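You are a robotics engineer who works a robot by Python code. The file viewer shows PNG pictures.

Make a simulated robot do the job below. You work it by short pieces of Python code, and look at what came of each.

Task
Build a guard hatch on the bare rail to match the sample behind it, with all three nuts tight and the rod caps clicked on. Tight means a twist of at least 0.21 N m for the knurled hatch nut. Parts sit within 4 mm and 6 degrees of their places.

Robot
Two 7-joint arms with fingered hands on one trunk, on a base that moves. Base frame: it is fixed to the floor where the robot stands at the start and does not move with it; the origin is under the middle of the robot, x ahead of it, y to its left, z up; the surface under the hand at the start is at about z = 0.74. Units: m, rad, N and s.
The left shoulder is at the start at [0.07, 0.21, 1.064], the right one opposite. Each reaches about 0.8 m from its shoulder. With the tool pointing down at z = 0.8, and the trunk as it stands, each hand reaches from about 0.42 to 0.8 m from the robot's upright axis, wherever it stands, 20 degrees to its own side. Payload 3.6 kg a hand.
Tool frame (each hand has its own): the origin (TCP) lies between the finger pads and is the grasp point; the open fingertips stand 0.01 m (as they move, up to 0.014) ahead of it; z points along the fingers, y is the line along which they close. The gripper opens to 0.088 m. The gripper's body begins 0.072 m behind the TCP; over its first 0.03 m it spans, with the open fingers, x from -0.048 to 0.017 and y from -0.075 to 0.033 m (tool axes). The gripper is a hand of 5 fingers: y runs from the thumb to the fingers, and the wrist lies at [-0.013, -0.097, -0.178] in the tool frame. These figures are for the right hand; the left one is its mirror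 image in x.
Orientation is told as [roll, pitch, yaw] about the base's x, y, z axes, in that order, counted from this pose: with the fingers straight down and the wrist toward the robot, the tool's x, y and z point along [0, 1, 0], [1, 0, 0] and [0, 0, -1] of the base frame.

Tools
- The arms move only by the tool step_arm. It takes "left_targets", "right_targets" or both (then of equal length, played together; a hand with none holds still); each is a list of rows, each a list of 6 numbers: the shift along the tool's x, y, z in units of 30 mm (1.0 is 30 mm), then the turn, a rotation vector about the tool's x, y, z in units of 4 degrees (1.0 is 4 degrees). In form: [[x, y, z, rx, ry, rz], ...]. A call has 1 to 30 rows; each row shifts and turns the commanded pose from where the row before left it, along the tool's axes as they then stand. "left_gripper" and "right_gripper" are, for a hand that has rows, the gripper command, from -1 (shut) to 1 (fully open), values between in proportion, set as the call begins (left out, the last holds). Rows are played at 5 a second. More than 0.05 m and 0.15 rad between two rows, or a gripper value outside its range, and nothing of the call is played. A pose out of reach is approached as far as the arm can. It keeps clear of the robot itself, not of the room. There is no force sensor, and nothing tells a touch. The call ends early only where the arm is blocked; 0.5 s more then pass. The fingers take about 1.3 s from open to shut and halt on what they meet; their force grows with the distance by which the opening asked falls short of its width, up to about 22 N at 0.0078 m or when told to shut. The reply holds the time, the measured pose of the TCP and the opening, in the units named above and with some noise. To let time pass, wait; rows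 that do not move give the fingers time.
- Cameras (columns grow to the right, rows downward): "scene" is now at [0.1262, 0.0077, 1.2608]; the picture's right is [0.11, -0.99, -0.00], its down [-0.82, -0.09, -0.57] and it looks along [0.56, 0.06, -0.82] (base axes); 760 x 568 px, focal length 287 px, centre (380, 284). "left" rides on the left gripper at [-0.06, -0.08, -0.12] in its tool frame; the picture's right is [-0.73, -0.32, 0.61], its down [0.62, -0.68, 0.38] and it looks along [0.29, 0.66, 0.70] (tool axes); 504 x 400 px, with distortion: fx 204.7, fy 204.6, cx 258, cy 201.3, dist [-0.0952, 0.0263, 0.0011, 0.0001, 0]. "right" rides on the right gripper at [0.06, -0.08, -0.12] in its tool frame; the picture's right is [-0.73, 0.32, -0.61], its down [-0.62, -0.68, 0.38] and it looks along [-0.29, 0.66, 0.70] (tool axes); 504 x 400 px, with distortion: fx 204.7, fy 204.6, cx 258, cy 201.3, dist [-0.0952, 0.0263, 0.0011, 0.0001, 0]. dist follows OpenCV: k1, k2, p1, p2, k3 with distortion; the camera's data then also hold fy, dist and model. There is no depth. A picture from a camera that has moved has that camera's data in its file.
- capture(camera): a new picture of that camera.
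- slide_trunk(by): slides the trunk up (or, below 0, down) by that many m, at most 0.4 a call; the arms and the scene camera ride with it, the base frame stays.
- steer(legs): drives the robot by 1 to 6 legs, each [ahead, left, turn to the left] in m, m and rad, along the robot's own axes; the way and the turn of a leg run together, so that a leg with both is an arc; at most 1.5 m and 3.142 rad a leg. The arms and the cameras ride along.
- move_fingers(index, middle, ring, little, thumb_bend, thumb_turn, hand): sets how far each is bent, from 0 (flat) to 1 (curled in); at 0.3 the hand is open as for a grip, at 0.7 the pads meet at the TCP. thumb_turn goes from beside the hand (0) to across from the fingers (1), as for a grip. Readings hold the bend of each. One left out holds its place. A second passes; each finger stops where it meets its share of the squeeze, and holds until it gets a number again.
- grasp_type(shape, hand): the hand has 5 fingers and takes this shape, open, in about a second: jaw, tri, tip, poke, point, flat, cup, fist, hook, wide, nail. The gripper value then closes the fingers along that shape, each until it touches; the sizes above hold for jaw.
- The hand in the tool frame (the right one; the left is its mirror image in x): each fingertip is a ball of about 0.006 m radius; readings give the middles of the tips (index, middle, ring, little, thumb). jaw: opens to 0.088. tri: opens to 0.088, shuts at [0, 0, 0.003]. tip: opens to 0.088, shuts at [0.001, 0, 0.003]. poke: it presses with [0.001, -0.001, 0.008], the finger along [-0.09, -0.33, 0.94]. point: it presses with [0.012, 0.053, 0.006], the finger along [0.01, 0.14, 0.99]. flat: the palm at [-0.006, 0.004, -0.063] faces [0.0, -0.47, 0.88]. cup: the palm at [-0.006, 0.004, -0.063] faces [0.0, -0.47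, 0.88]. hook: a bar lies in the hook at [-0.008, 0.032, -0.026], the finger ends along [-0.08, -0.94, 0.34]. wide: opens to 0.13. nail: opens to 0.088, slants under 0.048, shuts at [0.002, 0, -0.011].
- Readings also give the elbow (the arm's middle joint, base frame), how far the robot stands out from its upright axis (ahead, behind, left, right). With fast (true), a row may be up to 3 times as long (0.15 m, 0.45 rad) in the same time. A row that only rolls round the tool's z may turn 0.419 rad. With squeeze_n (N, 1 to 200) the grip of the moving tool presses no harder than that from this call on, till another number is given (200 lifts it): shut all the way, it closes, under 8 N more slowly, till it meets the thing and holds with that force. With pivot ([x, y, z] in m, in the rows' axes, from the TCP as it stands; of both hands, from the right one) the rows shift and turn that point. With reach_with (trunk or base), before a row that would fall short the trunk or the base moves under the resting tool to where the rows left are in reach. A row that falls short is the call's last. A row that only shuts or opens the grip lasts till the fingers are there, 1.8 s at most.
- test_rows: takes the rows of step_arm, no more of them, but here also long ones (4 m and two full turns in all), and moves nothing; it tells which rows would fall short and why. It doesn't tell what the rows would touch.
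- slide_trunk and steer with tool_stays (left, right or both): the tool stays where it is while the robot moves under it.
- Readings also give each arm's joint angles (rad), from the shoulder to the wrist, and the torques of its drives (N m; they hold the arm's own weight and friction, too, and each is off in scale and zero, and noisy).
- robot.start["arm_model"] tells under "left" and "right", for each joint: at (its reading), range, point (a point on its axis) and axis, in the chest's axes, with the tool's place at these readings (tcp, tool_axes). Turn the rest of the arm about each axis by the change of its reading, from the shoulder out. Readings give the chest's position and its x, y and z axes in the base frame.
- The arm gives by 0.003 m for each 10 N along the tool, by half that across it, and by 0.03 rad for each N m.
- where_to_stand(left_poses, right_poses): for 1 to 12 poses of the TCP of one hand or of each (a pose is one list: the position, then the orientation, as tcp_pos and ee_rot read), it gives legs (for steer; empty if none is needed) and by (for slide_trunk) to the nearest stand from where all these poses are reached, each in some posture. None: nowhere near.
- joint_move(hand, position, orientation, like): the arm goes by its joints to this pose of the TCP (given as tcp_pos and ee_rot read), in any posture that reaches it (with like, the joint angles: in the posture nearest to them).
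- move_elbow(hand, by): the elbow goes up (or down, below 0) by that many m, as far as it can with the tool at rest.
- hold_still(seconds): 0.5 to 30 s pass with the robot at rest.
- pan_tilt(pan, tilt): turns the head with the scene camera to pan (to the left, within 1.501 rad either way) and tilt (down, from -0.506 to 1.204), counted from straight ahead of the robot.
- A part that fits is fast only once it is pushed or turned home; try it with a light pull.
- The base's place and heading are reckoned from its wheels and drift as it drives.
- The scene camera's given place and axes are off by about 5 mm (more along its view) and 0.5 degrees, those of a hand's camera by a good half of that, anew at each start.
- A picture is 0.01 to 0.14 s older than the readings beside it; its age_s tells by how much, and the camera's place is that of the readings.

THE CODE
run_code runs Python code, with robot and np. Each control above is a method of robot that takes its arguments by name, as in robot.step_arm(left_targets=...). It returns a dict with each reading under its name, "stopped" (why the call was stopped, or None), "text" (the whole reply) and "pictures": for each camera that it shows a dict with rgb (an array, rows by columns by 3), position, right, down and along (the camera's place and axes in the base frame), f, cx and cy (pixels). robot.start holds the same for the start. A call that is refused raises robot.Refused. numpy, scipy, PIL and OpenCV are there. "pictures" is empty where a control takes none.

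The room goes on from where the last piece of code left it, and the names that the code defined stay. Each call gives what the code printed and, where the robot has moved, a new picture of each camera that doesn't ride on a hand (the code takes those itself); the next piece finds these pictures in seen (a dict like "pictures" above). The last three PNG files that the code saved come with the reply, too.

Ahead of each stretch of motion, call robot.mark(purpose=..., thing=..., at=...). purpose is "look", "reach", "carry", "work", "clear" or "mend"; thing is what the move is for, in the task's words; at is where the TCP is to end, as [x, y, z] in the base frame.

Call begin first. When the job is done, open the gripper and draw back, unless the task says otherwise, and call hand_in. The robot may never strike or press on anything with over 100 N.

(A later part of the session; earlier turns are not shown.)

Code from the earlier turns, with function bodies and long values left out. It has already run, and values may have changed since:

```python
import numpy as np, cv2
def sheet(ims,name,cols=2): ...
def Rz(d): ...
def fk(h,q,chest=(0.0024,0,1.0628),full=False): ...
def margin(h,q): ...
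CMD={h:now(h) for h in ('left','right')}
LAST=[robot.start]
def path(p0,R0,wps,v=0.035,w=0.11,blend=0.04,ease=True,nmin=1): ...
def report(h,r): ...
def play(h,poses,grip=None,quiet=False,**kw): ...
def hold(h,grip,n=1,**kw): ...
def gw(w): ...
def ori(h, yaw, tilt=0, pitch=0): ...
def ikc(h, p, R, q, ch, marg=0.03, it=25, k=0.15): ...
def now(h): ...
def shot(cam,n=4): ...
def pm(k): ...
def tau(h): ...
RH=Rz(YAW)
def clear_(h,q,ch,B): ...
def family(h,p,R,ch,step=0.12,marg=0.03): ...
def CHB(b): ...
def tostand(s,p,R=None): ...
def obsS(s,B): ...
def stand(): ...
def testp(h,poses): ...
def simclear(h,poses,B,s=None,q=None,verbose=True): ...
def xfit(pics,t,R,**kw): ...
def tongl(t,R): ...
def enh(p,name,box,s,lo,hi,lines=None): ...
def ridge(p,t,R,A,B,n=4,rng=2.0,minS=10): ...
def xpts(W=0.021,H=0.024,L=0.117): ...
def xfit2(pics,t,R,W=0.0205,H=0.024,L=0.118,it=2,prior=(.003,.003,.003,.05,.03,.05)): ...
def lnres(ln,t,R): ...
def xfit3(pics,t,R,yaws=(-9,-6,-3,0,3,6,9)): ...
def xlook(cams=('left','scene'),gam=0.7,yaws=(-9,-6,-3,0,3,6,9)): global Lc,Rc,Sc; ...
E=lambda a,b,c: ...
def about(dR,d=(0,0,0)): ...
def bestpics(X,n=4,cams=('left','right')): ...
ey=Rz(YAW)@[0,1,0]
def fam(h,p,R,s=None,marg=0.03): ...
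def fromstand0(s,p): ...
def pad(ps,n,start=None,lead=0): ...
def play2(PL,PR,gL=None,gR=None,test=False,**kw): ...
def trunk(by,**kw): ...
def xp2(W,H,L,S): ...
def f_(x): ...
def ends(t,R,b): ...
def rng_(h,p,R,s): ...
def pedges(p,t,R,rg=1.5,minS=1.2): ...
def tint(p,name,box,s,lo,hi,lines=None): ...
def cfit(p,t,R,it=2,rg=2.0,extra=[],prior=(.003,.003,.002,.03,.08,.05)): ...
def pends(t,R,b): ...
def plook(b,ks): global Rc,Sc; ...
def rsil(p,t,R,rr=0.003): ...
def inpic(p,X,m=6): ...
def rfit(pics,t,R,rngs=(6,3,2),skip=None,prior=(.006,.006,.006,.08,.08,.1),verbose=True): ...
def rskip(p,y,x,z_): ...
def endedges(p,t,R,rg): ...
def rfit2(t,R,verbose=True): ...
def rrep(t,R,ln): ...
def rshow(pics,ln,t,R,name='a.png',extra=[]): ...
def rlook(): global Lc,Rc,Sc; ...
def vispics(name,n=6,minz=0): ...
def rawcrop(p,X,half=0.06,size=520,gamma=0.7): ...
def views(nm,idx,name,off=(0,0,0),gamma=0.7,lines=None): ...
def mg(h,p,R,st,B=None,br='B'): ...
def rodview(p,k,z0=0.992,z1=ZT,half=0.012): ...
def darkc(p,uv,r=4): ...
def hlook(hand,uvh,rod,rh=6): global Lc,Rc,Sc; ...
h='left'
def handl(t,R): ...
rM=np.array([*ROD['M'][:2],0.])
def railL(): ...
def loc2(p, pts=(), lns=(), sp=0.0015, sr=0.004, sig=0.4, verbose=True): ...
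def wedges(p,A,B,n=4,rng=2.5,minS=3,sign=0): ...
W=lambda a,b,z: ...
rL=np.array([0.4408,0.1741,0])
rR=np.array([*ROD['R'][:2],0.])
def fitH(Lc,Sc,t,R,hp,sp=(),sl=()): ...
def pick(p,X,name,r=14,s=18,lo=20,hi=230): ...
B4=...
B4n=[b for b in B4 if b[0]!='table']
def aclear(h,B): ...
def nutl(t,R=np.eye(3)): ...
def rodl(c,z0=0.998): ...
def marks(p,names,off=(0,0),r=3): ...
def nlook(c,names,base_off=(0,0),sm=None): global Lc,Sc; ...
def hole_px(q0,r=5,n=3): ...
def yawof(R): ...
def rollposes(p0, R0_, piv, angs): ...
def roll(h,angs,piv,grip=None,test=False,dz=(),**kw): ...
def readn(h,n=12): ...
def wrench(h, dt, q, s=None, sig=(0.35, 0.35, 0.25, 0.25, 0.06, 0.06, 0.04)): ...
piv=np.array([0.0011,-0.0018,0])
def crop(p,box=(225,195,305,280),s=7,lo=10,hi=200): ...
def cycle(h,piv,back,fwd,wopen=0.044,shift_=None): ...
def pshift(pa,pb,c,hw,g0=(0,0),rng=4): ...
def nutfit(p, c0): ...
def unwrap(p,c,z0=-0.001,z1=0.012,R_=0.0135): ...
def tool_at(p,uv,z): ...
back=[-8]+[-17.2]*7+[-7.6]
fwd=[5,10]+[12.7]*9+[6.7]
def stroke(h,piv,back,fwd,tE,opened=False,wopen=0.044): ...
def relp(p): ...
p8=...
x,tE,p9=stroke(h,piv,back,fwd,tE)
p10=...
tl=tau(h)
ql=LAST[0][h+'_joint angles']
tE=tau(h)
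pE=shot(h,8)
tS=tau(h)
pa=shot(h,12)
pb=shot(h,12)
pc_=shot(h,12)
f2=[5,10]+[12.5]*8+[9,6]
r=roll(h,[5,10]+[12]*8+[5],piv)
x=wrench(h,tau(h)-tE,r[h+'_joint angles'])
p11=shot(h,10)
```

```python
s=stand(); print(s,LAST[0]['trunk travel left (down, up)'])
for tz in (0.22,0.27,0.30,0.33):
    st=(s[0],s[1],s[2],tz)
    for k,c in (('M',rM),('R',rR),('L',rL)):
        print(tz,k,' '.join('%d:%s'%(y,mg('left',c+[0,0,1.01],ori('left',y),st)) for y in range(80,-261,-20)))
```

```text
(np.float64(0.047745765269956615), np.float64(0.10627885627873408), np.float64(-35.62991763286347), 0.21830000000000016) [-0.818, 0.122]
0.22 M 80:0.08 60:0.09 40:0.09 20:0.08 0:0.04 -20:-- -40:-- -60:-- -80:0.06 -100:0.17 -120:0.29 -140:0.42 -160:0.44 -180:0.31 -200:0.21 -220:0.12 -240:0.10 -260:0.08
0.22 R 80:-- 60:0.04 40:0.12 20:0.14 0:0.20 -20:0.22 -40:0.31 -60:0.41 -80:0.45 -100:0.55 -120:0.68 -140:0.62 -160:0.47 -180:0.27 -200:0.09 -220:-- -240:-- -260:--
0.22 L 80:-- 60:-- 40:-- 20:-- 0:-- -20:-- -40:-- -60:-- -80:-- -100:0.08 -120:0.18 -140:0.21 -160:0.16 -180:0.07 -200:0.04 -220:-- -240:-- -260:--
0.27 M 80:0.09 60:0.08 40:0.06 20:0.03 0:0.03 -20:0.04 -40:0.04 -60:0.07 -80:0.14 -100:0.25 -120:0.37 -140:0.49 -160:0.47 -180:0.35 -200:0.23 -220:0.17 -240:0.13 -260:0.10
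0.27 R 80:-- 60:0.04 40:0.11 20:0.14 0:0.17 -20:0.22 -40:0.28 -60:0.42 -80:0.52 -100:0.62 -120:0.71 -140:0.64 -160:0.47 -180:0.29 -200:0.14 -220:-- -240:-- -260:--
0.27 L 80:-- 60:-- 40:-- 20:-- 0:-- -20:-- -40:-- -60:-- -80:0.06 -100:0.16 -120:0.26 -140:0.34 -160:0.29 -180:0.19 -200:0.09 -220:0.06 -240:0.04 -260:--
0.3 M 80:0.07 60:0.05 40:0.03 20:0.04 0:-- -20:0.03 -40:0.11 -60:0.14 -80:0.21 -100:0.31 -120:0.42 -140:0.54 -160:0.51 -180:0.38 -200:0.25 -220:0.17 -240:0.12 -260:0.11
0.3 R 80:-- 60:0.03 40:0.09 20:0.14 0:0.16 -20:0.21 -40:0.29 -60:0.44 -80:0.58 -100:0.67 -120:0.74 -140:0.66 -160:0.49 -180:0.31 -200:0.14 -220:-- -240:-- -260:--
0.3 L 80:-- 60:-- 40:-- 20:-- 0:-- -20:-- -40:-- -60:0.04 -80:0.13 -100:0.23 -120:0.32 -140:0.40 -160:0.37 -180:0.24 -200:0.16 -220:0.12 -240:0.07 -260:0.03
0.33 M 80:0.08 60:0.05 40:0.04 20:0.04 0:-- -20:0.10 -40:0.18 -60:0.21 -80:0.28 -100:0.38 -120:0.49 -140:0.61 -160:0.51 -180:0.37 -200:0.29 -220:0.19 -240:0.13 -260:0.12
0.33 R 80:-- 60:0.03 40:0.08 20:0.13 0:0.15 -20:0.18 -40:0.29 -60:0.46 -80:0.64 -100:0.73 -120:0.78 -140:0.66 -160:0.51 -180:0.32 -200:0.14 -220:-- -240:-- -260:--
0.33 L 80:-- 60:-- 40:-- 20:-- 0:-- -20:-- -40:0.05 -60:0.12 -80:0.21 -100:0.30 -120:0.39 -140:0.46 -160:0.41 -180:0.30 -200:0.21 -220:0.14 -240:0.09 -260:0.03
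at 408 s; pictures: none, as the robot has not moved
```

```python
st=(s[0],s[1],s[2],0.32)
print('latch',mg('left',np.array([0.3056,0.044,0.753]),ori('left',-30,0),st,B4n),mg('left',rR+[0,-0.018,0.994],ori('left',-2.5,0),st),mg('left',rR+[0,-0.018,1.055],ori('left',-2.5,0),st),'nutC',[mg('left',np.array([0.3181,-0.0798,0.753]),ori('left',y,0),st,B4n) for y in (0,-30,-60)])
print('cap3',[mg('left',np.array([0.3006,0.4069,0.753]),ori('left',y,0),st,B4n) for y in (30,0,-30,-60,-90)],'cap1',[mg('left',np.array([0.6987,0.2322,0.753]),ori('left',y,0),st,B4n) for y in (0,-30,-60)])
p0,R0_=CMD[h]
r=play(h,[(p0+[0,0,-0.0012],R0_)]*2,gw(0.046),quiet=True)
pA=now(h)[0]; cm=CMD[h]
r=robot.slide_trunk(by=0.10,tool_stays='left'); LAST[0]=r; print(r['text'][:200]); print(now(h)[0]-pA); report(h,r)
Lc=shot('left',6); crop(Lc,(225,195,305,280),8).save('t.png')
```

```text
latch 0.65/70 0.15 0.19 nutC ['0.24/65', '0.49/59', '0.72/46']
cap3 ['0.36/179', '0.48/222', '0.57/218', '0.67/211', '0.74/204'] cap1 ['0.57/0', '--', '--']
time_s: 411.4
left_tcp_pos: [0.4369, 0.0225, 1.0073]
left_ee_rot: [-0.003, -0.003, 2.351]
left_width: 0.0461
left_shape: tri
left_bend: [0.49, 0.49, 0.95, 0.96, 0.48, 1.0]
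left_fingertips: [[-0.0084, 
[-0.0007  0.0001 -0.0006]
left t=411.4 stop: None p [0.4322 0.0168 1.0079] err mm [-7.8  3.8 -0.3] rot err deg [ 0.12 -0.    0.21] w 0.0461 bend [0.49, 0.49, 0.95, 0.96, 0.48, 1.0]
    q [1.658, 0.403, -2.363, 1.688, 2.166, -1.222, -2.402] tau [12.91, 0.07, 4.1, -0.89, 0.29, -0.32, 0.08] elbow [0.5269, 0.1577, 1.3854] chest z 1.3837
at 411 s; pictures: scene, t.png
```

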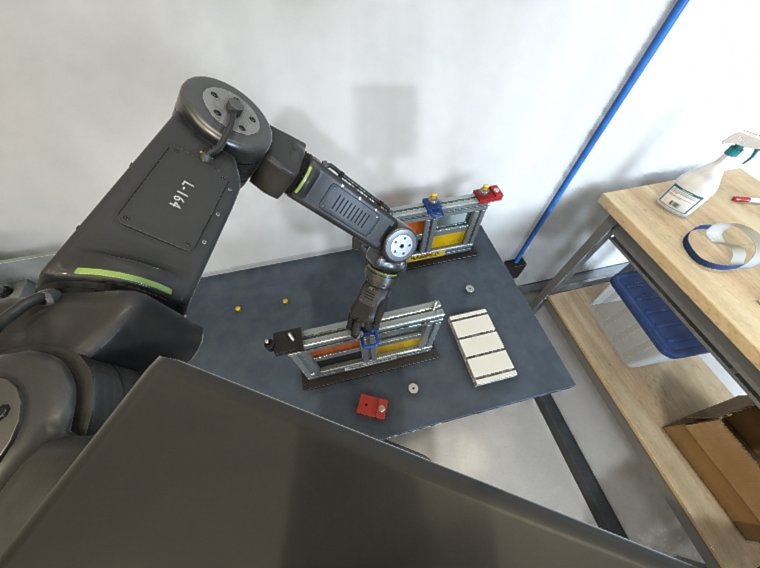

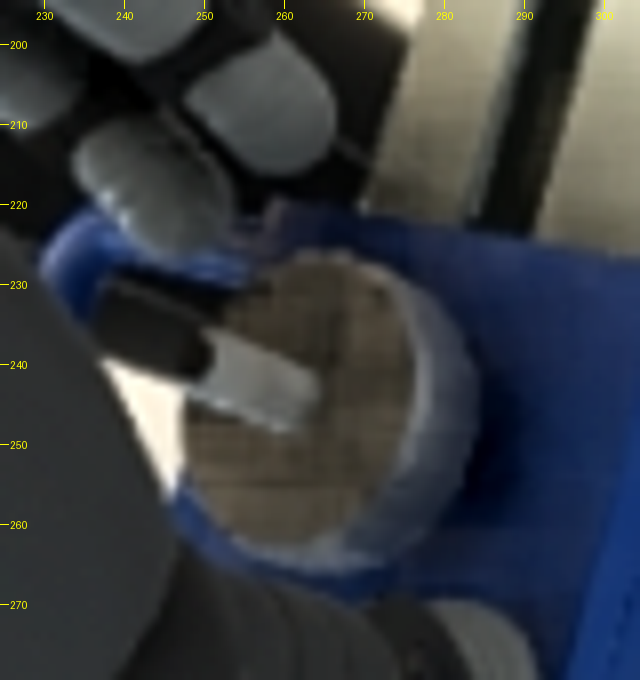

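```python
tE=tau(h)
for n in (176,186,196,206,226): print(n,roll(h,[-8]+[-(n-16)/10]*10+[-8],piv,test=True)[:160])
simclear(h,rollposes(*CMD[h],piv,[-8]+[-18]*10+[-8]),B4n)
```

```text
176 every row is in reach
186 every row is in reach
196 every row is in reach
206 every row is in reach
226 every row is in reach
[(0, 0.17, 25, 'palm/rodM'), (0, 0.28, 25, 'palm/rodM'), (0, 0.34, 26, 'palm/rodM'), (0, 0.38, 26, 'palm/rodM'), (0, 0.38, 26, 'palm/rodM'), (0, 0.32, 26, 'palm/rodM'), (0, 0.2, 26, 'palm/rodM'), (0, 0.34, 26, 'palm/rodM'), (0, 0.26, 26, 'palm/rodM'), (0, 0.21, 26, 'palm/rodM'), (0, 0.08, 26, 'palm/rodM'), (0, 0.03, 25, 'palm/rodM')] 
 q [ 1.33  0.81 -2.15  2.32  0.26 -1.38  1.99]
at 411 s; pictures: scene
```

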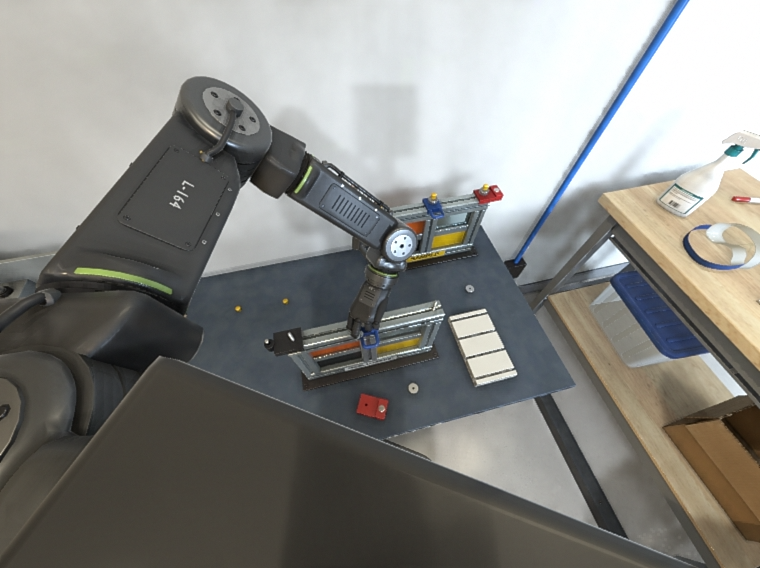

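```python
back=[-8]+[-17.4]*10+[-8]; fwd=[5,10]+[13]*13+[6]; print(sum(back),sum(fwd))
r=roll(h,back,piv); pS=shot(h,6); tS=tau(h)
crop(pS,(225,195,305,280),8).save('t.png'); print(tool_at(pS,(261,244),-0.002))
```

```text
-190.0 190
left t=414.4 stop: None p [0.4356 0.0135 1.0097] err mm [-5.7  4.4  1.5] rot err deg [-0.35  0.15  0.14] w 0.0458 bend [0.49, 0.49, 0.95, 0.96, 0.48, 1.0]
    q [0.813, 0.962, -1.587, 2.361, 0.157, -1.389, 1.55] tau [7.95, 2.77, 3.99, 2.35, -0.34, -0.07, 0.03] elbow [0.483, 0.3505, 1.2441] chest z 1.3819
[-0.0003 -0.0022 -0.002 ]
at 414 s; pictures: scene, t.png
```

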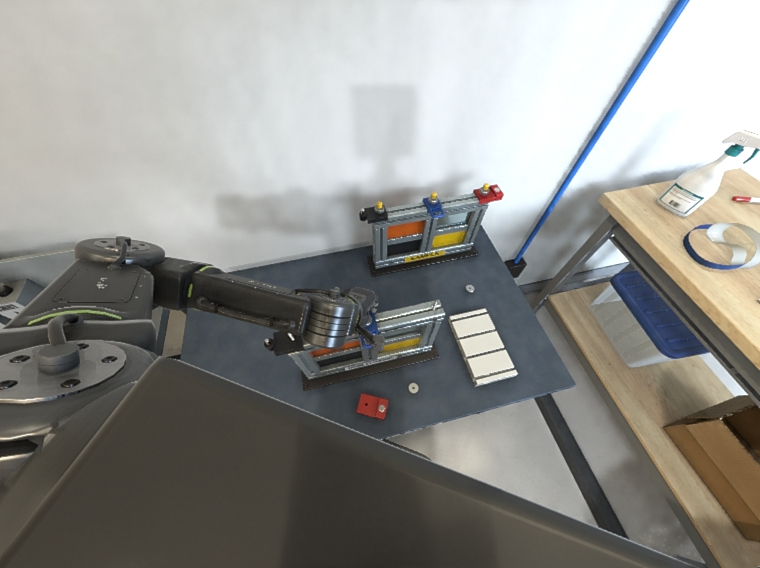

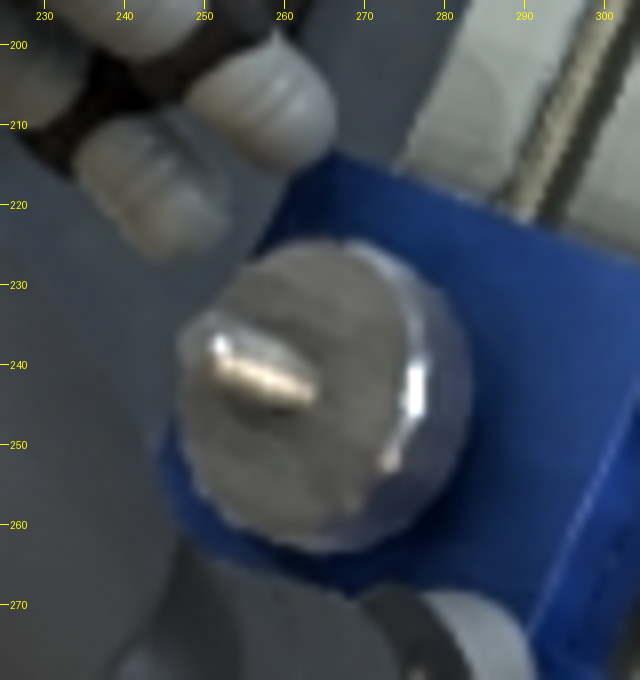

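```python
hold(h,-1,1,quiet=True); w0=LAST[0][h+'_width']
r=roll(h,fwd,piv); print('w',w0,r[h+'_fingertips']); x=wrench(h,tau(h)-tE,r[h+'_joint angles']); p12=shot(h,10); relp(p12)
sheet([crop(p,(238,220,290,270),11,10,160) for p in (p10,p11,p12)],'t.png',3)
```

```text
left t=419.9 stop: None p [0.4281 0.0209 1.0078] err mm [-11.9   7.8  -0.4] rot err deg [-0.1   0.79  0.04] w 0.0053 bend [0.7, 0.7, 1.0, 1.0, 0.76, 0.95]
    q [1.545, 0.49, -2.197, 1.684, 2.037, -1.337, -2.344] tau [19.06, -0.65, 9.16, -3.8, -0.99, 1.43, -0.07] elbow [0.5324, 0.1805, 1.3557] chest z 1.3845
w 0.0182 [[-0.006, 0.0071, 0.0036], [0.0099, 0.0062, 0.0014], [0.0216, -0.0031, -0.0548], [0.0305, -0.004, -0.0593], [-0.0134, 0.0061, -0.004]]
F [  3.  -13.7  -4.3] M [ 0.062 -0.056  0.021] sd Mz 0.053 res [-0.01  0.17  0.2   0.57 -0.05  0.01  0.03]
rim-plate [1.52 1.97] hole-plate [-0.53 -8.25]
at 420 s; pictures: scene, t.png
```

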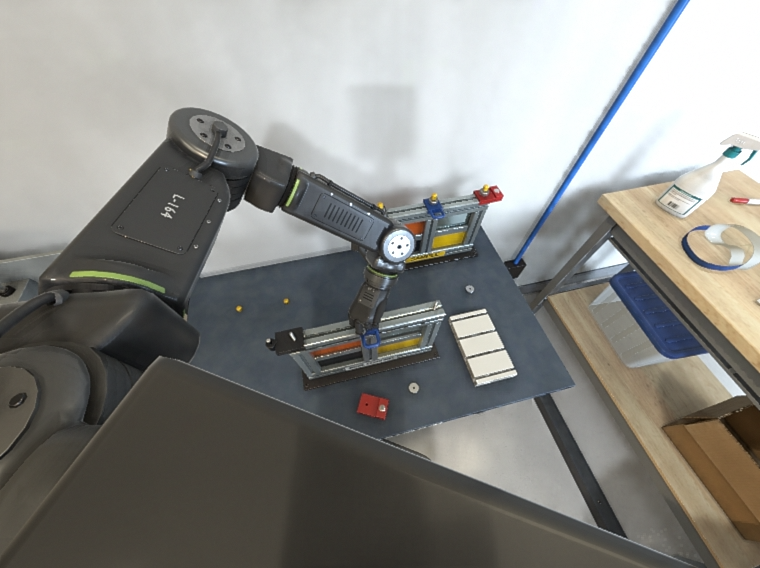

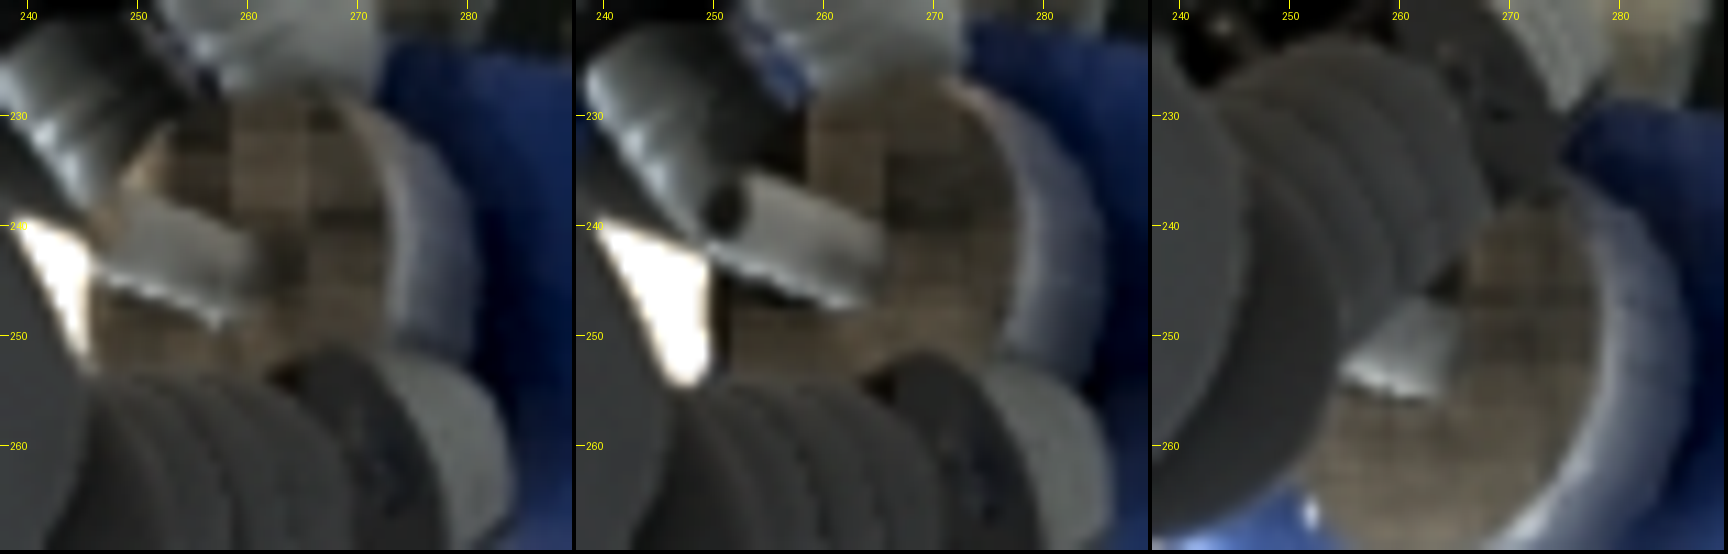

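```python
robot.mark(purpose='mend',thing='nut',at=[float(rM[0]),float(rM[1]),1.04])
p0,R0_=CMD[h]
P1=[(p0+[0,0,z],R0_) for z in (0.004,0.014,0.026,0.033)]
r=play(h,P1,gw(0.046)); print(r['left_fingertips'])
Lc=shot('left',8); crop(Lc,(225,195,325,290),8).save('t.png')
```

```text
left t=422.2 stop: None p [0.4314 0.0168 1.0432] err mm [-8.6  3.7  2. ] rot err deg [-0.01  0.18  0.04] w 0.0475 bend [0.49, 0.49, 0.95, 0.96, 0.48, 1.0]
    q [1.655, 0.503, -2.22, 1.756, 2.098, -1.347, -2.325] tau [12.26, 0.66, 4.4, -0.53, 0.28, -0.3, 0.13] elbow [0.5352, 0.183, 1.3888] chest z 1.3855
[[-0.0066, 0.0291, 0.0037], [0.0078, 0.0303, 0.0026], [0.021, -0.0061, -0.0463], [0.0315, -0.0072, -0.0518], [-0.0009, -0.0299, 0.0028]]
at 422 s; pictures: scene, t.png
```

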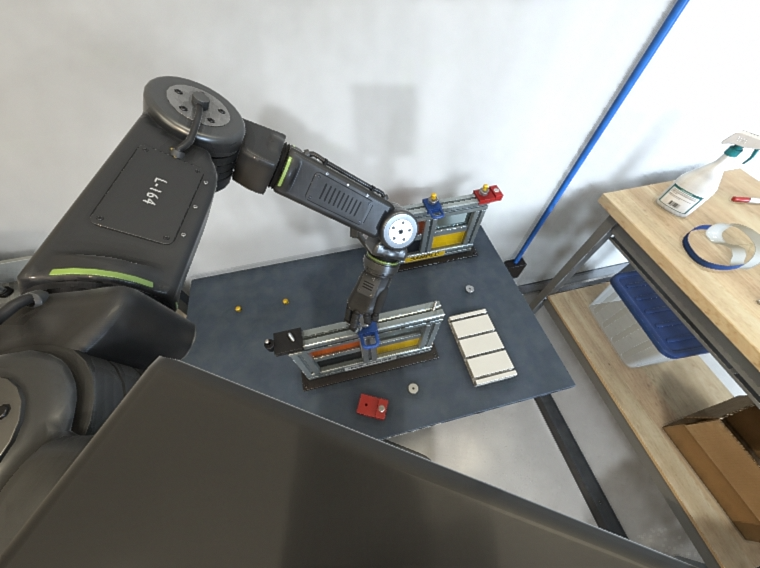

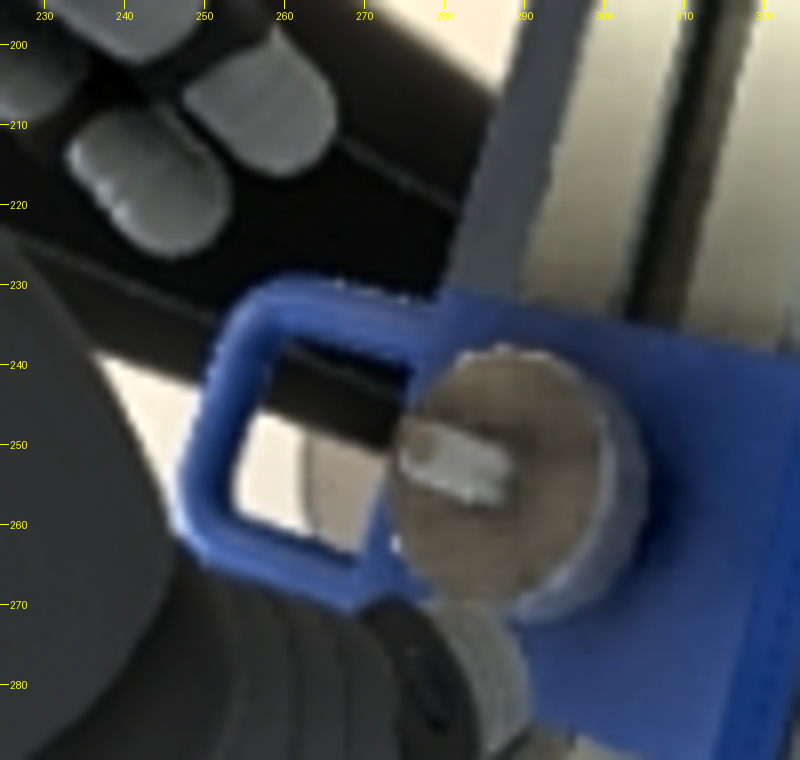

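```python
cM_cmd=CMD[h][0]+CMD[h][1]@piv; cM_cmd[2]-=0.033; print(cM_cmd)
Rs=ori('left',-118)
robot.mark(purpose='work',thing='nut',at=[float(rM[0]),float(rM[1]),1.009])
P1=path(*CMD[h],[(cM_cmd-ori('left',-135)@piv+[0,0,0.02],ori('left',-135)),(cM_cmd-Rs@piv+[0,0,-0.0003],Rs)],v=0.012,w=0.145,blend=0.01)
print(len(P1),testp(h,P1))
r=play(h,P1,gw(0.044)); tS=tau(h); pS=shot(h,8)
crop(pS,(225,195,305,280),8).save('t.png')
```

```text
[0.4405 0.011  1.0082]
15 every row is in reach
left t=425.8 stop: None p [0.4328 0.0137 1.0108] err mm [-5.9  3.8  2.9] rot err deg [ 0.03  0.27 -0.27] w 0.0441 bend [0.5, 0.5, 0.95, 0.96, 0.51, 1.0]
    q [1.447, 1.031, -2.131, 2.07, 1.552, -0.435, -0.585] tau [9.81, 0.53, 4.7, 0.92, 0.13, 0.28, 0.1] elbow [0.5169, 0.3468, 1.3495] chest z 1.3837
at 426 s; pictures: scene, t.png
```

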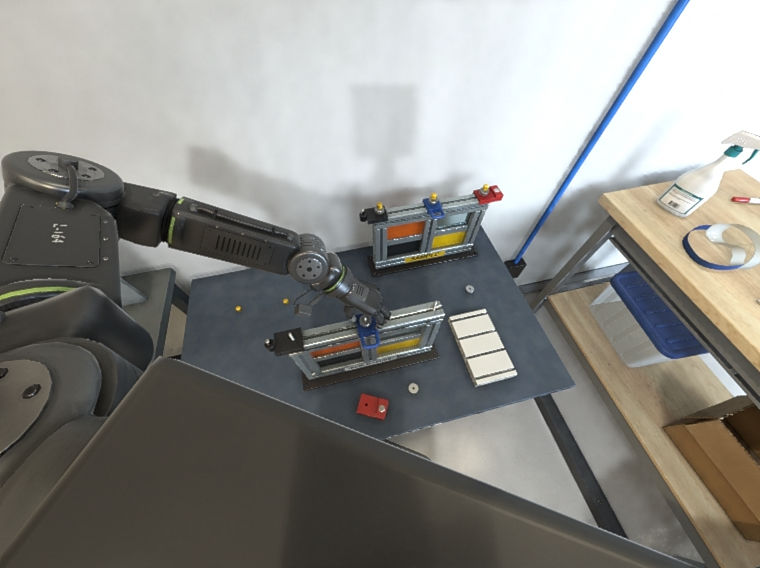

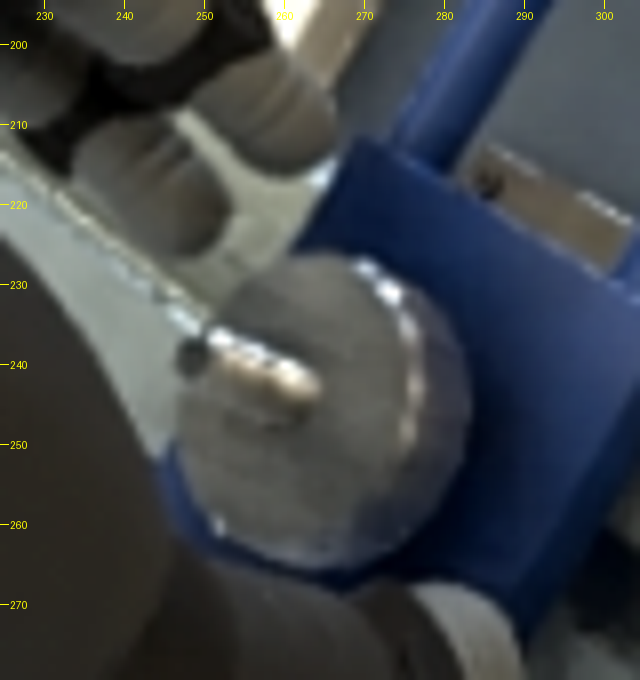

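```python
p0,R0_=CMD[h]
r=play(h,[(p0+R0_@[0.0008,0,0.0016],R0_)]*4,-1,quiet=True); print('closed',r[h+'_width'],r[h+'_fingertips']); ta=tau(h); wrench(h,ta-tS,r[h+'_joint angles'])
pv=np.array([0.0,-0.0015,0]); PP=[shot(h,8)]; TT=[ta]
import io,contextlib
def quietly(f,*a,**k):
    with contextlib.redirect_stdout(io.StringIO()): return f(*a,**k)
for i in range(5):
    r=quietly(roll,h,[4],pv); PP.append(shot(h,8)); TT.append(tau(h)); ft=np.array(r[h+'_fingertips'])*1000
    print(4*(i+1),'w',r[h+'_width'],'tips',ft[0],ft[1],ft[4],'tau',tau(h)); x=wrench(h,tau(h)-ta,r[h+'_joint angles'])
    if ft[4][0]<-4.5 or x[5]>0.45: break
sheet([crop(p,(240,218,292,272),9,10,160) for p in PP],'t.png',3)
```

```text
closed 0.0193 [[-0.008, 0.0138, 0.0031], [0.0069, 0.0162, 0.0034], [0.0208, -0.0062, -0.0486], [0.0303, -0.0075, -0.054], [-0.0004, -0.0168, 0.0014]]
F [ 1.4  1.8 -0.1] M [-0.104 -0.011  0.008] sd Mz 0.068 res [-0.85  0.9   0.22 -0.3   0.13  0.04 -0.07]
4 w 0.0175 tips [-6.8 13.9  3.1] [ 7.6 15.2  2.5] [ -1.7 -17.1   3. ] tau [ 9.95  0.26  5.94  1.02  0.32  0.72 -0.01]
F [-0.7  0.  -1.3] M [ 0.042 -0.033  0.105] sd Mz 0.067 res [ 0.26 -0.52  0.03 -0.1  -0.01 -0.03  0.01]
8 w 0.0175 tips [-8.4 14.1  3.2] [ 9.3 15.4  3.1] [ -2.2 -16.5   1.5] tau [10.    0.56  6.2   0.45  0.24  0.58 -0.04]
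F [-0.2 -1.2 -1.9] M [ 0.046 -0.063  0.136] sd Mz 0.065 res [ 0.01 -0.66  0.24 -0.27  0.01 -0.05  0.01]
12 w 0.0172 tips [-8.4 14.1  3.2] [ 9.3 15.4  3.1] [ -2.1 -17.3   2.5] tau [ 9.85 -0.12  6.49  1.    0.39  0.52 -0.1 ]
F [-0.9 -0.2 -2.8] M [ 0.043 -0.09   0.275] sd Mz 0.064 res [-0.13 -0.82  0.36 -0.44  0.02 -0.06  0.01]
16 w 0.017 tips [-8.4 14.1  3.2] [ 8.8 14.   2.2] [ -2.2 -17.5   2.1] tau [ 9.72 -0.26  5.93  1.58  0.57  0.35 -0.04]
F [-2.2  0.4 -3. ] M [ 0.033 -0.078  0.248] sd Mz 0.063 res [ 0.16 -0.79  0.11 -0.38  0.02 -0.05  0.01]
20 w 0.0169 tips [-7.2 13.4  2.7] [ 8.8 14.   2.2] [ -0.9 -17.7   2.1] tau [ 9.06 -0.04  5.26  1.74  0.68 -0.17 -0.08]
F [-4.1 -0.4 -3.5] M [ 0.001 -0.097  0.361] sd Mz 0.062 res [ 0.05 -0.81  0.12 -0.62  0.06 -0.05 -0.01]
at 431 s; pictures: scene, t.png
```

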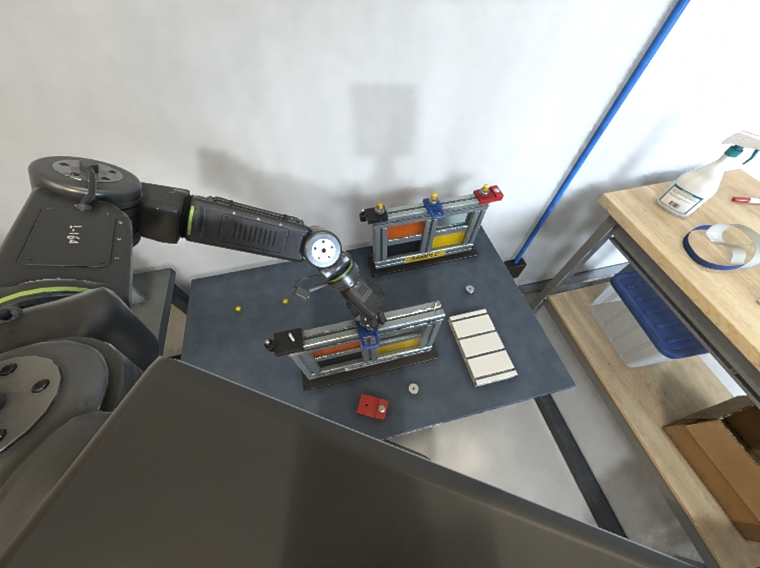

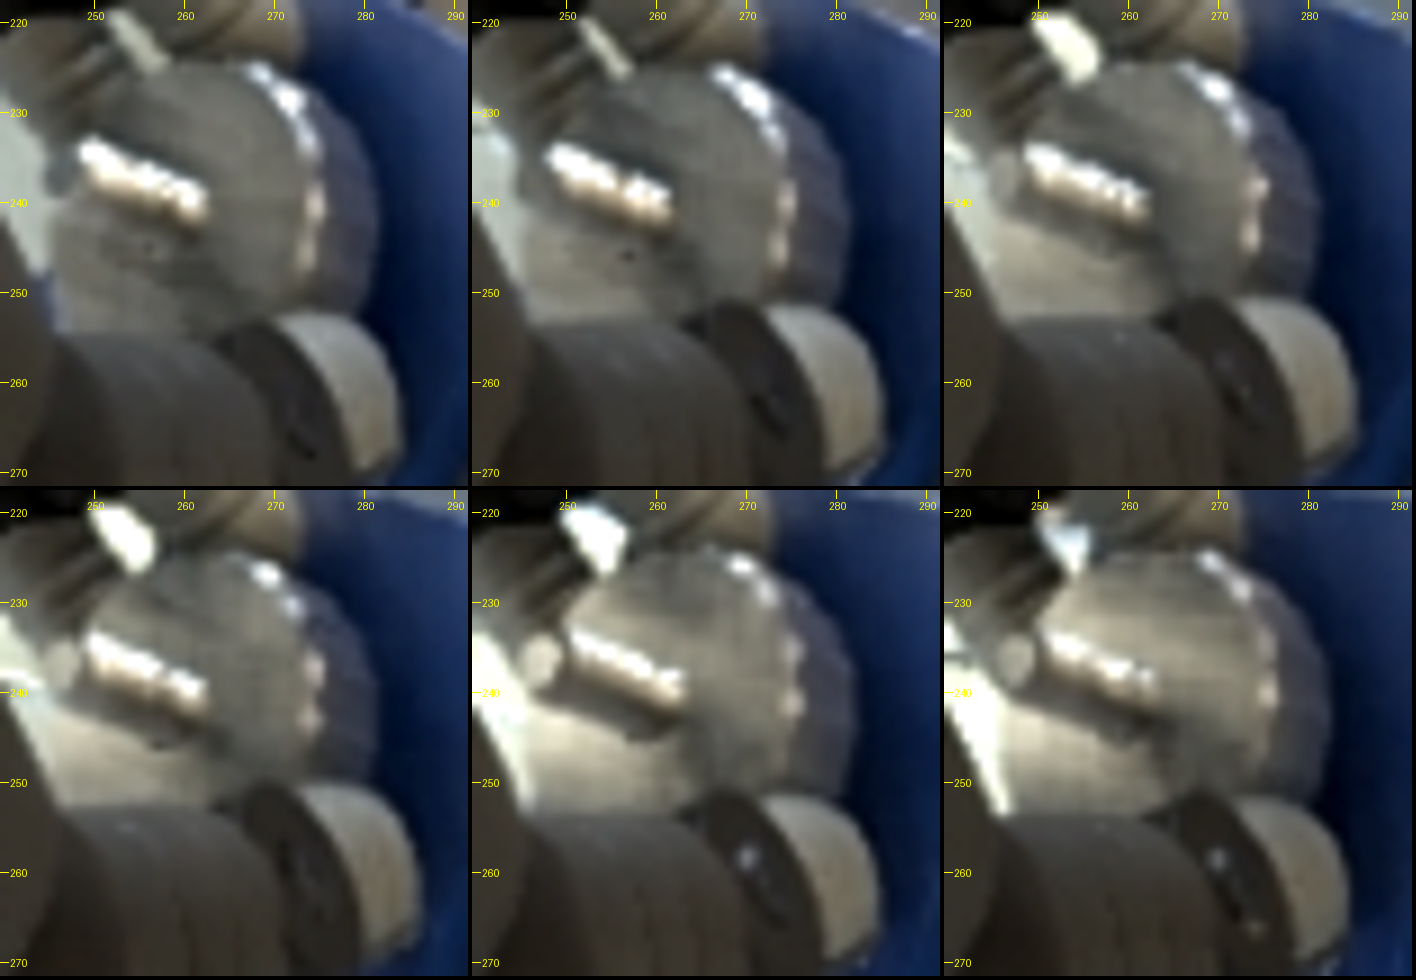

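```python
ql=LAST[0][h+'_joint angles']; tl=TT[-1]
r=hold(h,gw(0.044),2,quiet=True); tF=tau(h); print(tl,tF,tl-tF); x=wrench(h,tl-tF,ql)
p,R,pts,axs=fk(h,np.array(ql),full=True); J=np.array([np.r_[np.cross(a,p-o),a] for o,a in zip(pts,axs)]); print(np.round(np.c_[J[:,:3]@R,J[:,3:]@R],3))
```

```text
[ 9.06 -0.04  5.26  1.74  0.68 -0.17 -0.08] [10.28  0.81  5.04  0.76  0.25  0.17  0.12] [-1.22 -0.85  0.22  0.98  0.43 -0.34 -0.2 ]
F [-1.8  1.9 -1.3] M [-0.078 -0.043  0.331] sd Mz 0.062 res [-0.73  0.15  0.34 -0.59  0.11 -0.02 -0.04]
[[ 0.368 -0.08  -0.293  0.212  0.977  0.   ]
 [-0.016 -0.363  0.012  0.183 -0.039 -0.982]
 [ 0.349  0.104 -0.277 -0.36   0.927 -0.104]
 [-0.264  0.321 -0.132 -0.561 -0.125  0.818]
 [-0.073  0.105 -0.062 -0.555 -0.676 -0.484]
 [ 0.183  0.08  -0.03  -0.408  0.729 -0.549]
 [-0.03   0.01  -0.008  0.    -0.602 -0.799]]
at 434 s; pictures: scene
```

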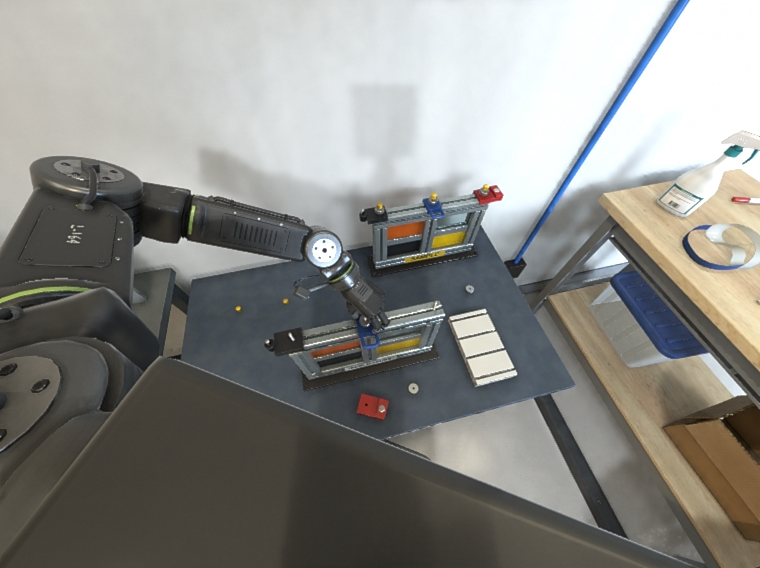

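```python
B5=B4+[('nutM',np.array([*rM[:2],0]),RH,(-.014,-.014,.99),(.014,.014,1.012))]; B5n=[b for b in B5 if b[0]!='table']
hR=np.array([0.3126,0.056,0.7573]); dL=Rz(-120)@np.array([1.,0,0]); gL_=hR+dL*0.017; gL_[2]=0.754; Rl=ori('left',-30); print(gL_)
p0,R0_=CMD[h]
for via in ([(np.array([0.41,-0.01,1.06]),ori('left',-115)),(np.array([0.31,-0.03,1.0]),ori('left',-75)),(np.array([0.30,0.02,0.86]),ori('left',-38))],
            [(np.array([0.40,0.0,1.06]),ori('left',-115)),(np.array([0.31,0.0,1.02]),ori('left',-90)),(np.array([0.30,0.03,0.87]),ori('left',-45))]):
    P1=path(p0,R0_,[(p0+[0,0,0.045],R0_)]+via+[(gL_+[0.006,-0.004,0.04],Rl)],v=0.042,w=0.145,blend=0.04)
    print(len(P1),testp(h,P1)); q1=simclear(h,P1,B5n)
RRl=ori('left',-2.5); gR=rR-ey*0.017+[0,0,1.05]
for via in ([(np.array([0.305,0.02,0.82]),Rl),(np.array([0.32,-0.15,0.93]),ori('left',-20)),(np.array([0.345,-0.17,1.06]),ori('left',-12))],
            [(np.array([0.305,0.02,0.82]),Rl),(np.array([0.33,-0.20,0.90]),ori('left',-20)),(np.array([0.35,-0.21,1.06]),ori('left',-12))]):
    P2=path(gL_,Rl,via+[(gR+[0,0,0.008],RRl),(gR-[0,0,0.055],RRl)],v=0.042,w=0.145,blend=0.04)
    simclear(h,P2,B5n,q=q1)
```

```text
[0.3041 0.0413 0.754 ]
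16 every row is in reach
[(0, 0.56, 45, 'palm/rodM'), (0, 0.48, 70, 'palm/rodM'), (0, 0.4, 74, 'palm/rodM'), (0, 0.33, 76, 'palm/rodM'), (0, 0.26, 73, 'palm/rodM'), (0, 0.19, 69, 'palm/rodM'), (0, 0.15, 70, 'palm/handle'), (0, 0.13, 61, 'palm/handle'), (0, 0.14, 53, 'palm/handle'), (0, 0.17, 36, 'palm/handle'), (0, 0.13, 22, 'palm/handle'), (0, 0.09, 24, 'palm/handle'), (0, 0.08, 34, 'palm/handle'), (0, 0.12, 55, 'palm/handle'), (0, 0.19, 64, 'elbow/hinge'), (0, 0.23, 65, 'palm/postM')] 
 q [ 0.06  0.56 -1.38  1.71 -0.53 -1.18  1.72]
16 every row is in reach
[(0, 0.56, 44, 'palm/rodM'), (0, 0.48, 69, 'palm/rodM'), (0, 0.39, 73, 'palm/rodM'), (0, 0.3, 76, 'palm/rodM'), (0, 0.21, 75, 'palm/rodM'), (0, 0.12, 76, 'palm/rodM'), (0, 0.07, 73, 'palm/handle'), (0, 0.06, 62, 'palm/handle'), (0, 0.11, 44, 'palm/handle'), (0, 0.17, 28, 'palm/handle'), (0, 0.24, 22, 'palm/handle'), (0, 0.19, 25, 'palm/handle'), (0, 0.16, 34, 'palm/handle'), (0, 0.17, 55, 'palm/handle'), (0, 0.21, 64, 'elbow/hinge'), (0, 0.23, 65, 'palm/postM')] 
 q [ 0.06  0.56 -1.38  1.71 -0.53 -1.18  1.72]
[(0, 0.29, 70, 'palm/postM'), (0, 0.21, 69, 'palm/postM'), (0, 0.13, 55, 'palm/handle'), (0, 0.07, 41, 'palm/handle'), (0, 0.03, 46, 'palm/handle'), (0, 0.03, 49, 'palm/top'), (0, 0.03, 44, 'palm/top'), (0, 0.03, 47, 'palm/top'), (14, 0.03, 61, 'palm/top'), (39, 0.03, 69, 'palm/rodR'), (54, 0.03, 63, 'palm/rodR'), (58, 0.03, 45, 'palm/rodR'), (49, 0.03, 29, 'palm/rodR'), (32, 0.03, 7, 'palm/rodR'), (25, 0.03, -3, 'palm/rodR')] 
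 q [ 0.02 -0.37 -0.44  1.68 -0.85 -1.38  0.92]
[(0, 0.29, 70, 'palm/postM'), (0, 0.2, 68, 'palm/postM'), (0, 0.14, 58, 'palm/handle'), (0, 0.1, 51, 'palm/handle'), (0, 0.08, 48, 'palm/top'), (0, 0.08, 41, 'palm/top'), (0, 0.08, 36, 'palm/top'), (0, 0.06, 34, 'palm/top'), (0, 0.03, 39, 'palm/top'), (25, 0.03, 48, 'palm/top'), (49, 0.03, 59, 'palm/rodR'), (61, 0.03, 55, 'palm/rodR'), (60, 0.03, 42, 'palm/rodR'), (50, 0.03, 30, 'palm/rodR'), (33, 0.03, 8, 'palm/rodR'), (25, 0.03, -3, 'palm/rodR')] 
 q [ 0.02 -0.37 -0.44  1.68 -0.85 -1.38  0.92]
at 434 s; pictures: scene
```

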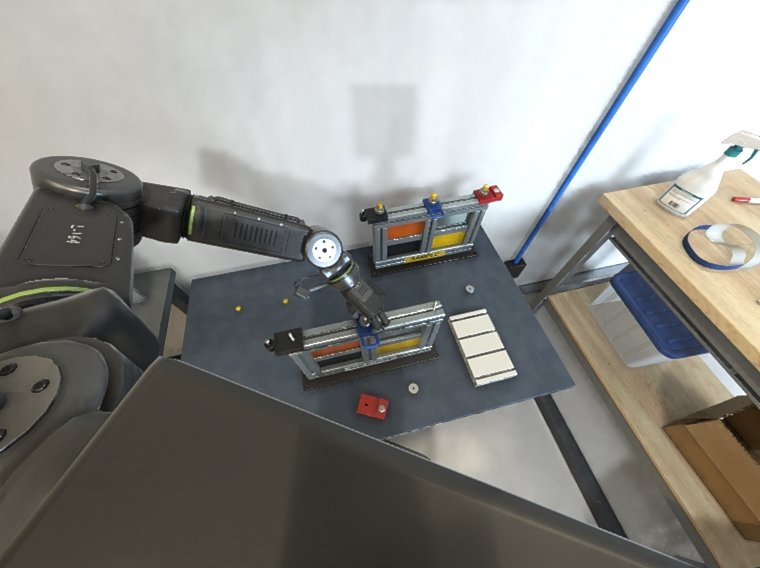

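```python
import time
def bestq(h,p,R,st):
    a,b=tostand(st,p,R); ch=CHB((0,0,st[3])); F=[q for q in family(h,a,b,ch) if q[1]<=1.57]
    return max(F,key=lambda q:margin(h,q)) if F else None
def track(h,poses,st,q,B=None):
    ch=CHB((0,0,st[3])); Bs=obsS(st,B) if B else None; M=[];C=[];Ee=[]
    for p,R in poses:
        a,b=tostand(st,p,R); q,e=ikc(h,a,b,q,ch); M.append(margin(h,q)); Ee.append(e)
        if B: C.append(clear_(h,q,ch,Bs)[0])
    return q,np.array(M),np.array(Ee),np.array(C)
nB=np.array([0.5705,-0.3709,0.7535]); nC=np.array([0.3181,-0.0798,0.7535])
t0=time.time()
P2=path(gL_,Rl,[(np.array([0.305,0.02,0.82]),Rl),(np.array([0.325,-0.13,0.93]),ori('left',-20)),(np.array([0.345,-0.16,1.06]),ori('left',-12)),(gR+[0,0,0.008],RRl),(gR-[0,0,0.055],RRl)],v=0.06,w=0.145,blend=0.04)
for st in [(0.04,-0.1,-35,0.2),(0.0,-0.1,-35,0.2),(0.0,-0.1,-20,0.2),(0.0,-0.1,-20,0.1),(-0.04,-0.1,-20,0.1),(0.0,-0.2,-20,0.2),(0.0,-0.2,-5,0.1),(-0.04,-0.15,-10,0.1),(-0.04,0.0,-20,0.1),(-0.04,0.0,-35,0.1)]:
    q=bestq(h,gL_,Rl,st)
    if q is None: print(st,'no pick'); continue
    q2,M,Ee,C=track(h,P2,st,q)
    print(st,'pick %.2f path min %.2f end %.2f err %d'%(margin(h,q),M.min(),M[-1],Ee.max()*1000),'place',mg(h,gR,RRl,st),'nutB',[mg(h,nB,ori(h,y),st,B5n) for y in (-30,-60,-90)],round(time.time()-t0))
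```

```text
(0.04, -0.1, -35, 0.2) pick 0.38 path min 0.03 end 0.03 err 105 place -- nutB ['0.64/3', '0.74/6', '0.67/19'] 1
(0.0, -0.1, -35, 0.2) pick 0.39 path min 0.03 end 0.03 err 104 place -- nutB ['0.62/-32', '0.67/-15', '--'] 1
(0.0, -0.1, -20, 0.2) pick 0.40 path min 0.03 end 0.03 err 90 place 0.20 nutB ['--', '--', '--'] 2
(0.0, -0.1, -20, 0.1) pick 0.03 path min 0.03 end 0.19 err 81 place 0.22 nutB ['0.36/-52', '0.41/-51', '--'] 2
(-0.04, -0.1, -20, 0.1) pick 0.10 path min 0.03 end 0.25 err 55 place 0.25 nutB ['0.19/-37', '--', '--'] 3
(0.0, -0.2, -20, 0.2) pick 0.49 path min 0.03 end 0.03 err 112 place -- nutB ['0.58/-52', '0.60/-34', '--'] 4
(0.0, -0.2, -5, 0.1) pick 0.17 path min 0.03 end 0.16 err 67 place 0.19 nutB ['0.32/-52', '0.33/-52', '--'] 5
(-0.04, -0.15, -10, 0.1) pick 0.18 path min 0.03 end 0.31 err 38 place 0.34 nutB ['--', '--', '--'] 5
(-0.04, 0.0, -20, 0.1) pick 0.13 path min 0.03 end 0.03 err 161 place 0.33 nutB ['--', '--', '--'] 6
(-0.04, 0.0, -35, 0.1) pick 0.04 path min 0.03 end 0.03 err 159 place 0.19 nutB ['--', '--', '--'] 6
at 434 s; pictures: none, as the robot has not moved
```

```python
qR=np.array(LAST[0]['right_joint angles']); print(qR)
P2=path(gL_,Rl,[(np.array([0.305,0.03,0.82]),Rl),(np.array([0.325,-0.06,0.95]),ori('left',-22)),(np.array([0.35,-0.12,1.06]),ori('left',-12)),(gR+[0,0,0.008],RRl),(gR-[0,0,0.055],RRl)],v=0.06,w=0.145,blend=0.04)
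for st in [(-0.08,0.0,0,0.0),(-0.08,0.0,0,0.08),(-0.12,0.0,0,0.0),(-0.12,-0.08,0,0.0),(-0.12,0.0,-10,0.05),(-0.16,0.0,0,0.0),(-0.16,-0.08,0,0.0),(-0.12,-0.05,10,0.0)]:
    q=bestq(h,gL_,Rl,st)
    if q is None: print(st,'no pick'); continue
    q2,M,Ee,C=track(h,P2,st,q)
    print(st,'pick %.2f'%margin(h,q),np.round(q,1),'path min %.2f end %.2f err %d'%(M.min(),M[-1],Ee.max()*1000),'place',mg(h,gR,RRl,st))
    print('     nutB A',[mg('right',nB,ori('right',y),st,B5n,'A') for y in (40,10,-20,-50)],'B',[mg('right',nB,ori('right',y),st,B5n,'B') for y in (40,10,-20,-50)])
    print('     R A',' '.join('%d:%s'%(y,mg('right',rR+[0,0,1.01],ori('right',y),st,None,'A')) for y in range(160,-121,-40)),' B',' '.join('%d:%s'%(y,mg('right',rR+[0,0,1.01],ori('right',y),st,None,'B')) for y in range(160,-121,-40)))
```

```text
[ 0.522  1.934 -0.157  1.782  2.    -1.208  0.197]
(-0.08, 0.0, 0, 0.0) pick 0.19 [ 1.8  0.5 -2.4  2.3  0.4 -1.   1.8] path min 0.14 end 0.18 err 0 place 0.20
     nutB A ['--', '--', '--', '--'] B ['0.59/74', '0.80/66', '0.64/62', '0.39/61']
     R A 160:-- 120:-- 80:0.22 40:0.30 0:0.18 -40:-- -80:-- -120:--  B 160:-- 120:-- 80:0.39 40:0.49 0:0.34 -40:0.13 -80:-- -120:--
(-0.08, 0.0, 0, 0.08) pick 0.36 [ 1.4  0.6 -2.2  2.1  0.3 -1.   1.6] path min 0.16 end 0.17 err 0 place 0.21
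     nutB A ['--', '--', '--', '--'] B ['--', '0.86/66', '0.74/62', '0.48/61']
     R A 160:-- 120:0.03 80:0.18 40:0.26 0:0.16 -40:-- -80:-- -120:--  B 160:-- 120:0.12 80:0.50 40:0.52 0:0.34 -40:0.16 -80:0.04 -120:--
(-0.12, 0.0, 0, 0.0) pick 0.32 [ 1.7  0.6 -2.2  2.2  0.6 -0.9  1.6] path min 0.15 end 0.16 err 0 place 0.16
     nutB A ['--', '--', '--', '--'] B ['--', '0.74/66', '0.68/62', '0.44/61']
     R A 160:-- 120:-- 80:0.12 40:0.21 0:0.15 -40:-- -80:-- -120:--  B 160:-- 120:-- 80:0.35 40:0.49 0:0.38 -40:0.15 -80:-- -120:--
(-0.12, -0.08, 0, 0.0) pick 0.25 [ 1.7  0.9 -2.3  2.3  0.5 -0.8  1.4] path min 0.18 end 0.38 err 0 place 0.37
     nutB A ['--', '--', '--', '--'] B ['0.54/74', '0.76/66', '0.58/62', '0.37/61']
     R A 160:-- 120:-- 80:-- 40:0.06 0:-- -40:-- -80:-- -120:--  B 160:-- 120:-- 80:0.44 40:0.52 0:0.38 -40:0.18 -80:-- -120:--
(-0.12, 0.0, -10, 0.05) pick 0.29 [ 1.5  0.8 -2.3  2.2  0.3 -1.   1.7] path min 0.18 end 0.35 err 0 place 0.33
     nutB A ['--', '--', '--', '--'] B ['--', '--', '--', '--']
     R A 160:-- 120:-- 80:-- 40:-- 0:-- -40:-- -80:-- -120:--  B 160:-- 120:-- 80:0.39 40:0.62 0:0.42 -40:0.25 -80:-- -120:--
(-0.16, 0.0, 0, 0.0) pick 0.46 [ 1.6  0.6 -2.1  2.1  0.7 -0.9  1.4] path min 0.10 end 0.11 err 0 place 0.10
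     nutB A ['--', '--', '--', '--'] B ['--', '--', '0.39/62', '--']
     R A 160:-- 120:-- 80:0.03 40:0.14 0:0.09 -40:-- -80:-- -120:--  B 160:-- 120:-- 80:0.28 40:0.52 0:0.40 -40:0.17 -80:-- -120:--
(-0.16, -0.08, 0, 0.0) pick 0.40 [ 1.6  0.9 -2.1  2.1  0.7 -0.8  1.2] path min 0.23 end 0.36 err 0 place 0.33
     nutB A ['--', '--', '--', '--'] B ['--', '0.49/66', '0.64/62', '--']
     R A 160:-- 120:-- 80:-- 40:-- 0:-- -40:-- -80:-- -120:--  B 160:-- 120:-- 80:0.35 40:0.55 0:0.38 -40:0.17 -80:-- -120:--
(-0.12, -0.05, 10, 0.0) pick 0.41 [ 1.7  0.5 -2.2  2.1  0.6 -0.8  1.4] path min 0.10 end 0.11 err 0 place 0.12
     nutB A ['--', '--', '--', '--'] B ['0.66/74', '0.79/66', '0.61/62', '0.34/61']
     R A 160:-- 120:-- 80:0.27 40:0.35 0:0.21 -40:-- -80:-- -120:--  B 160:-- 120:-- 80:0.39 40:0.45 0:0.28 -40:0.10 -80:-- -120:--
at 434 s; pictures: none, as the robot has not moved
```

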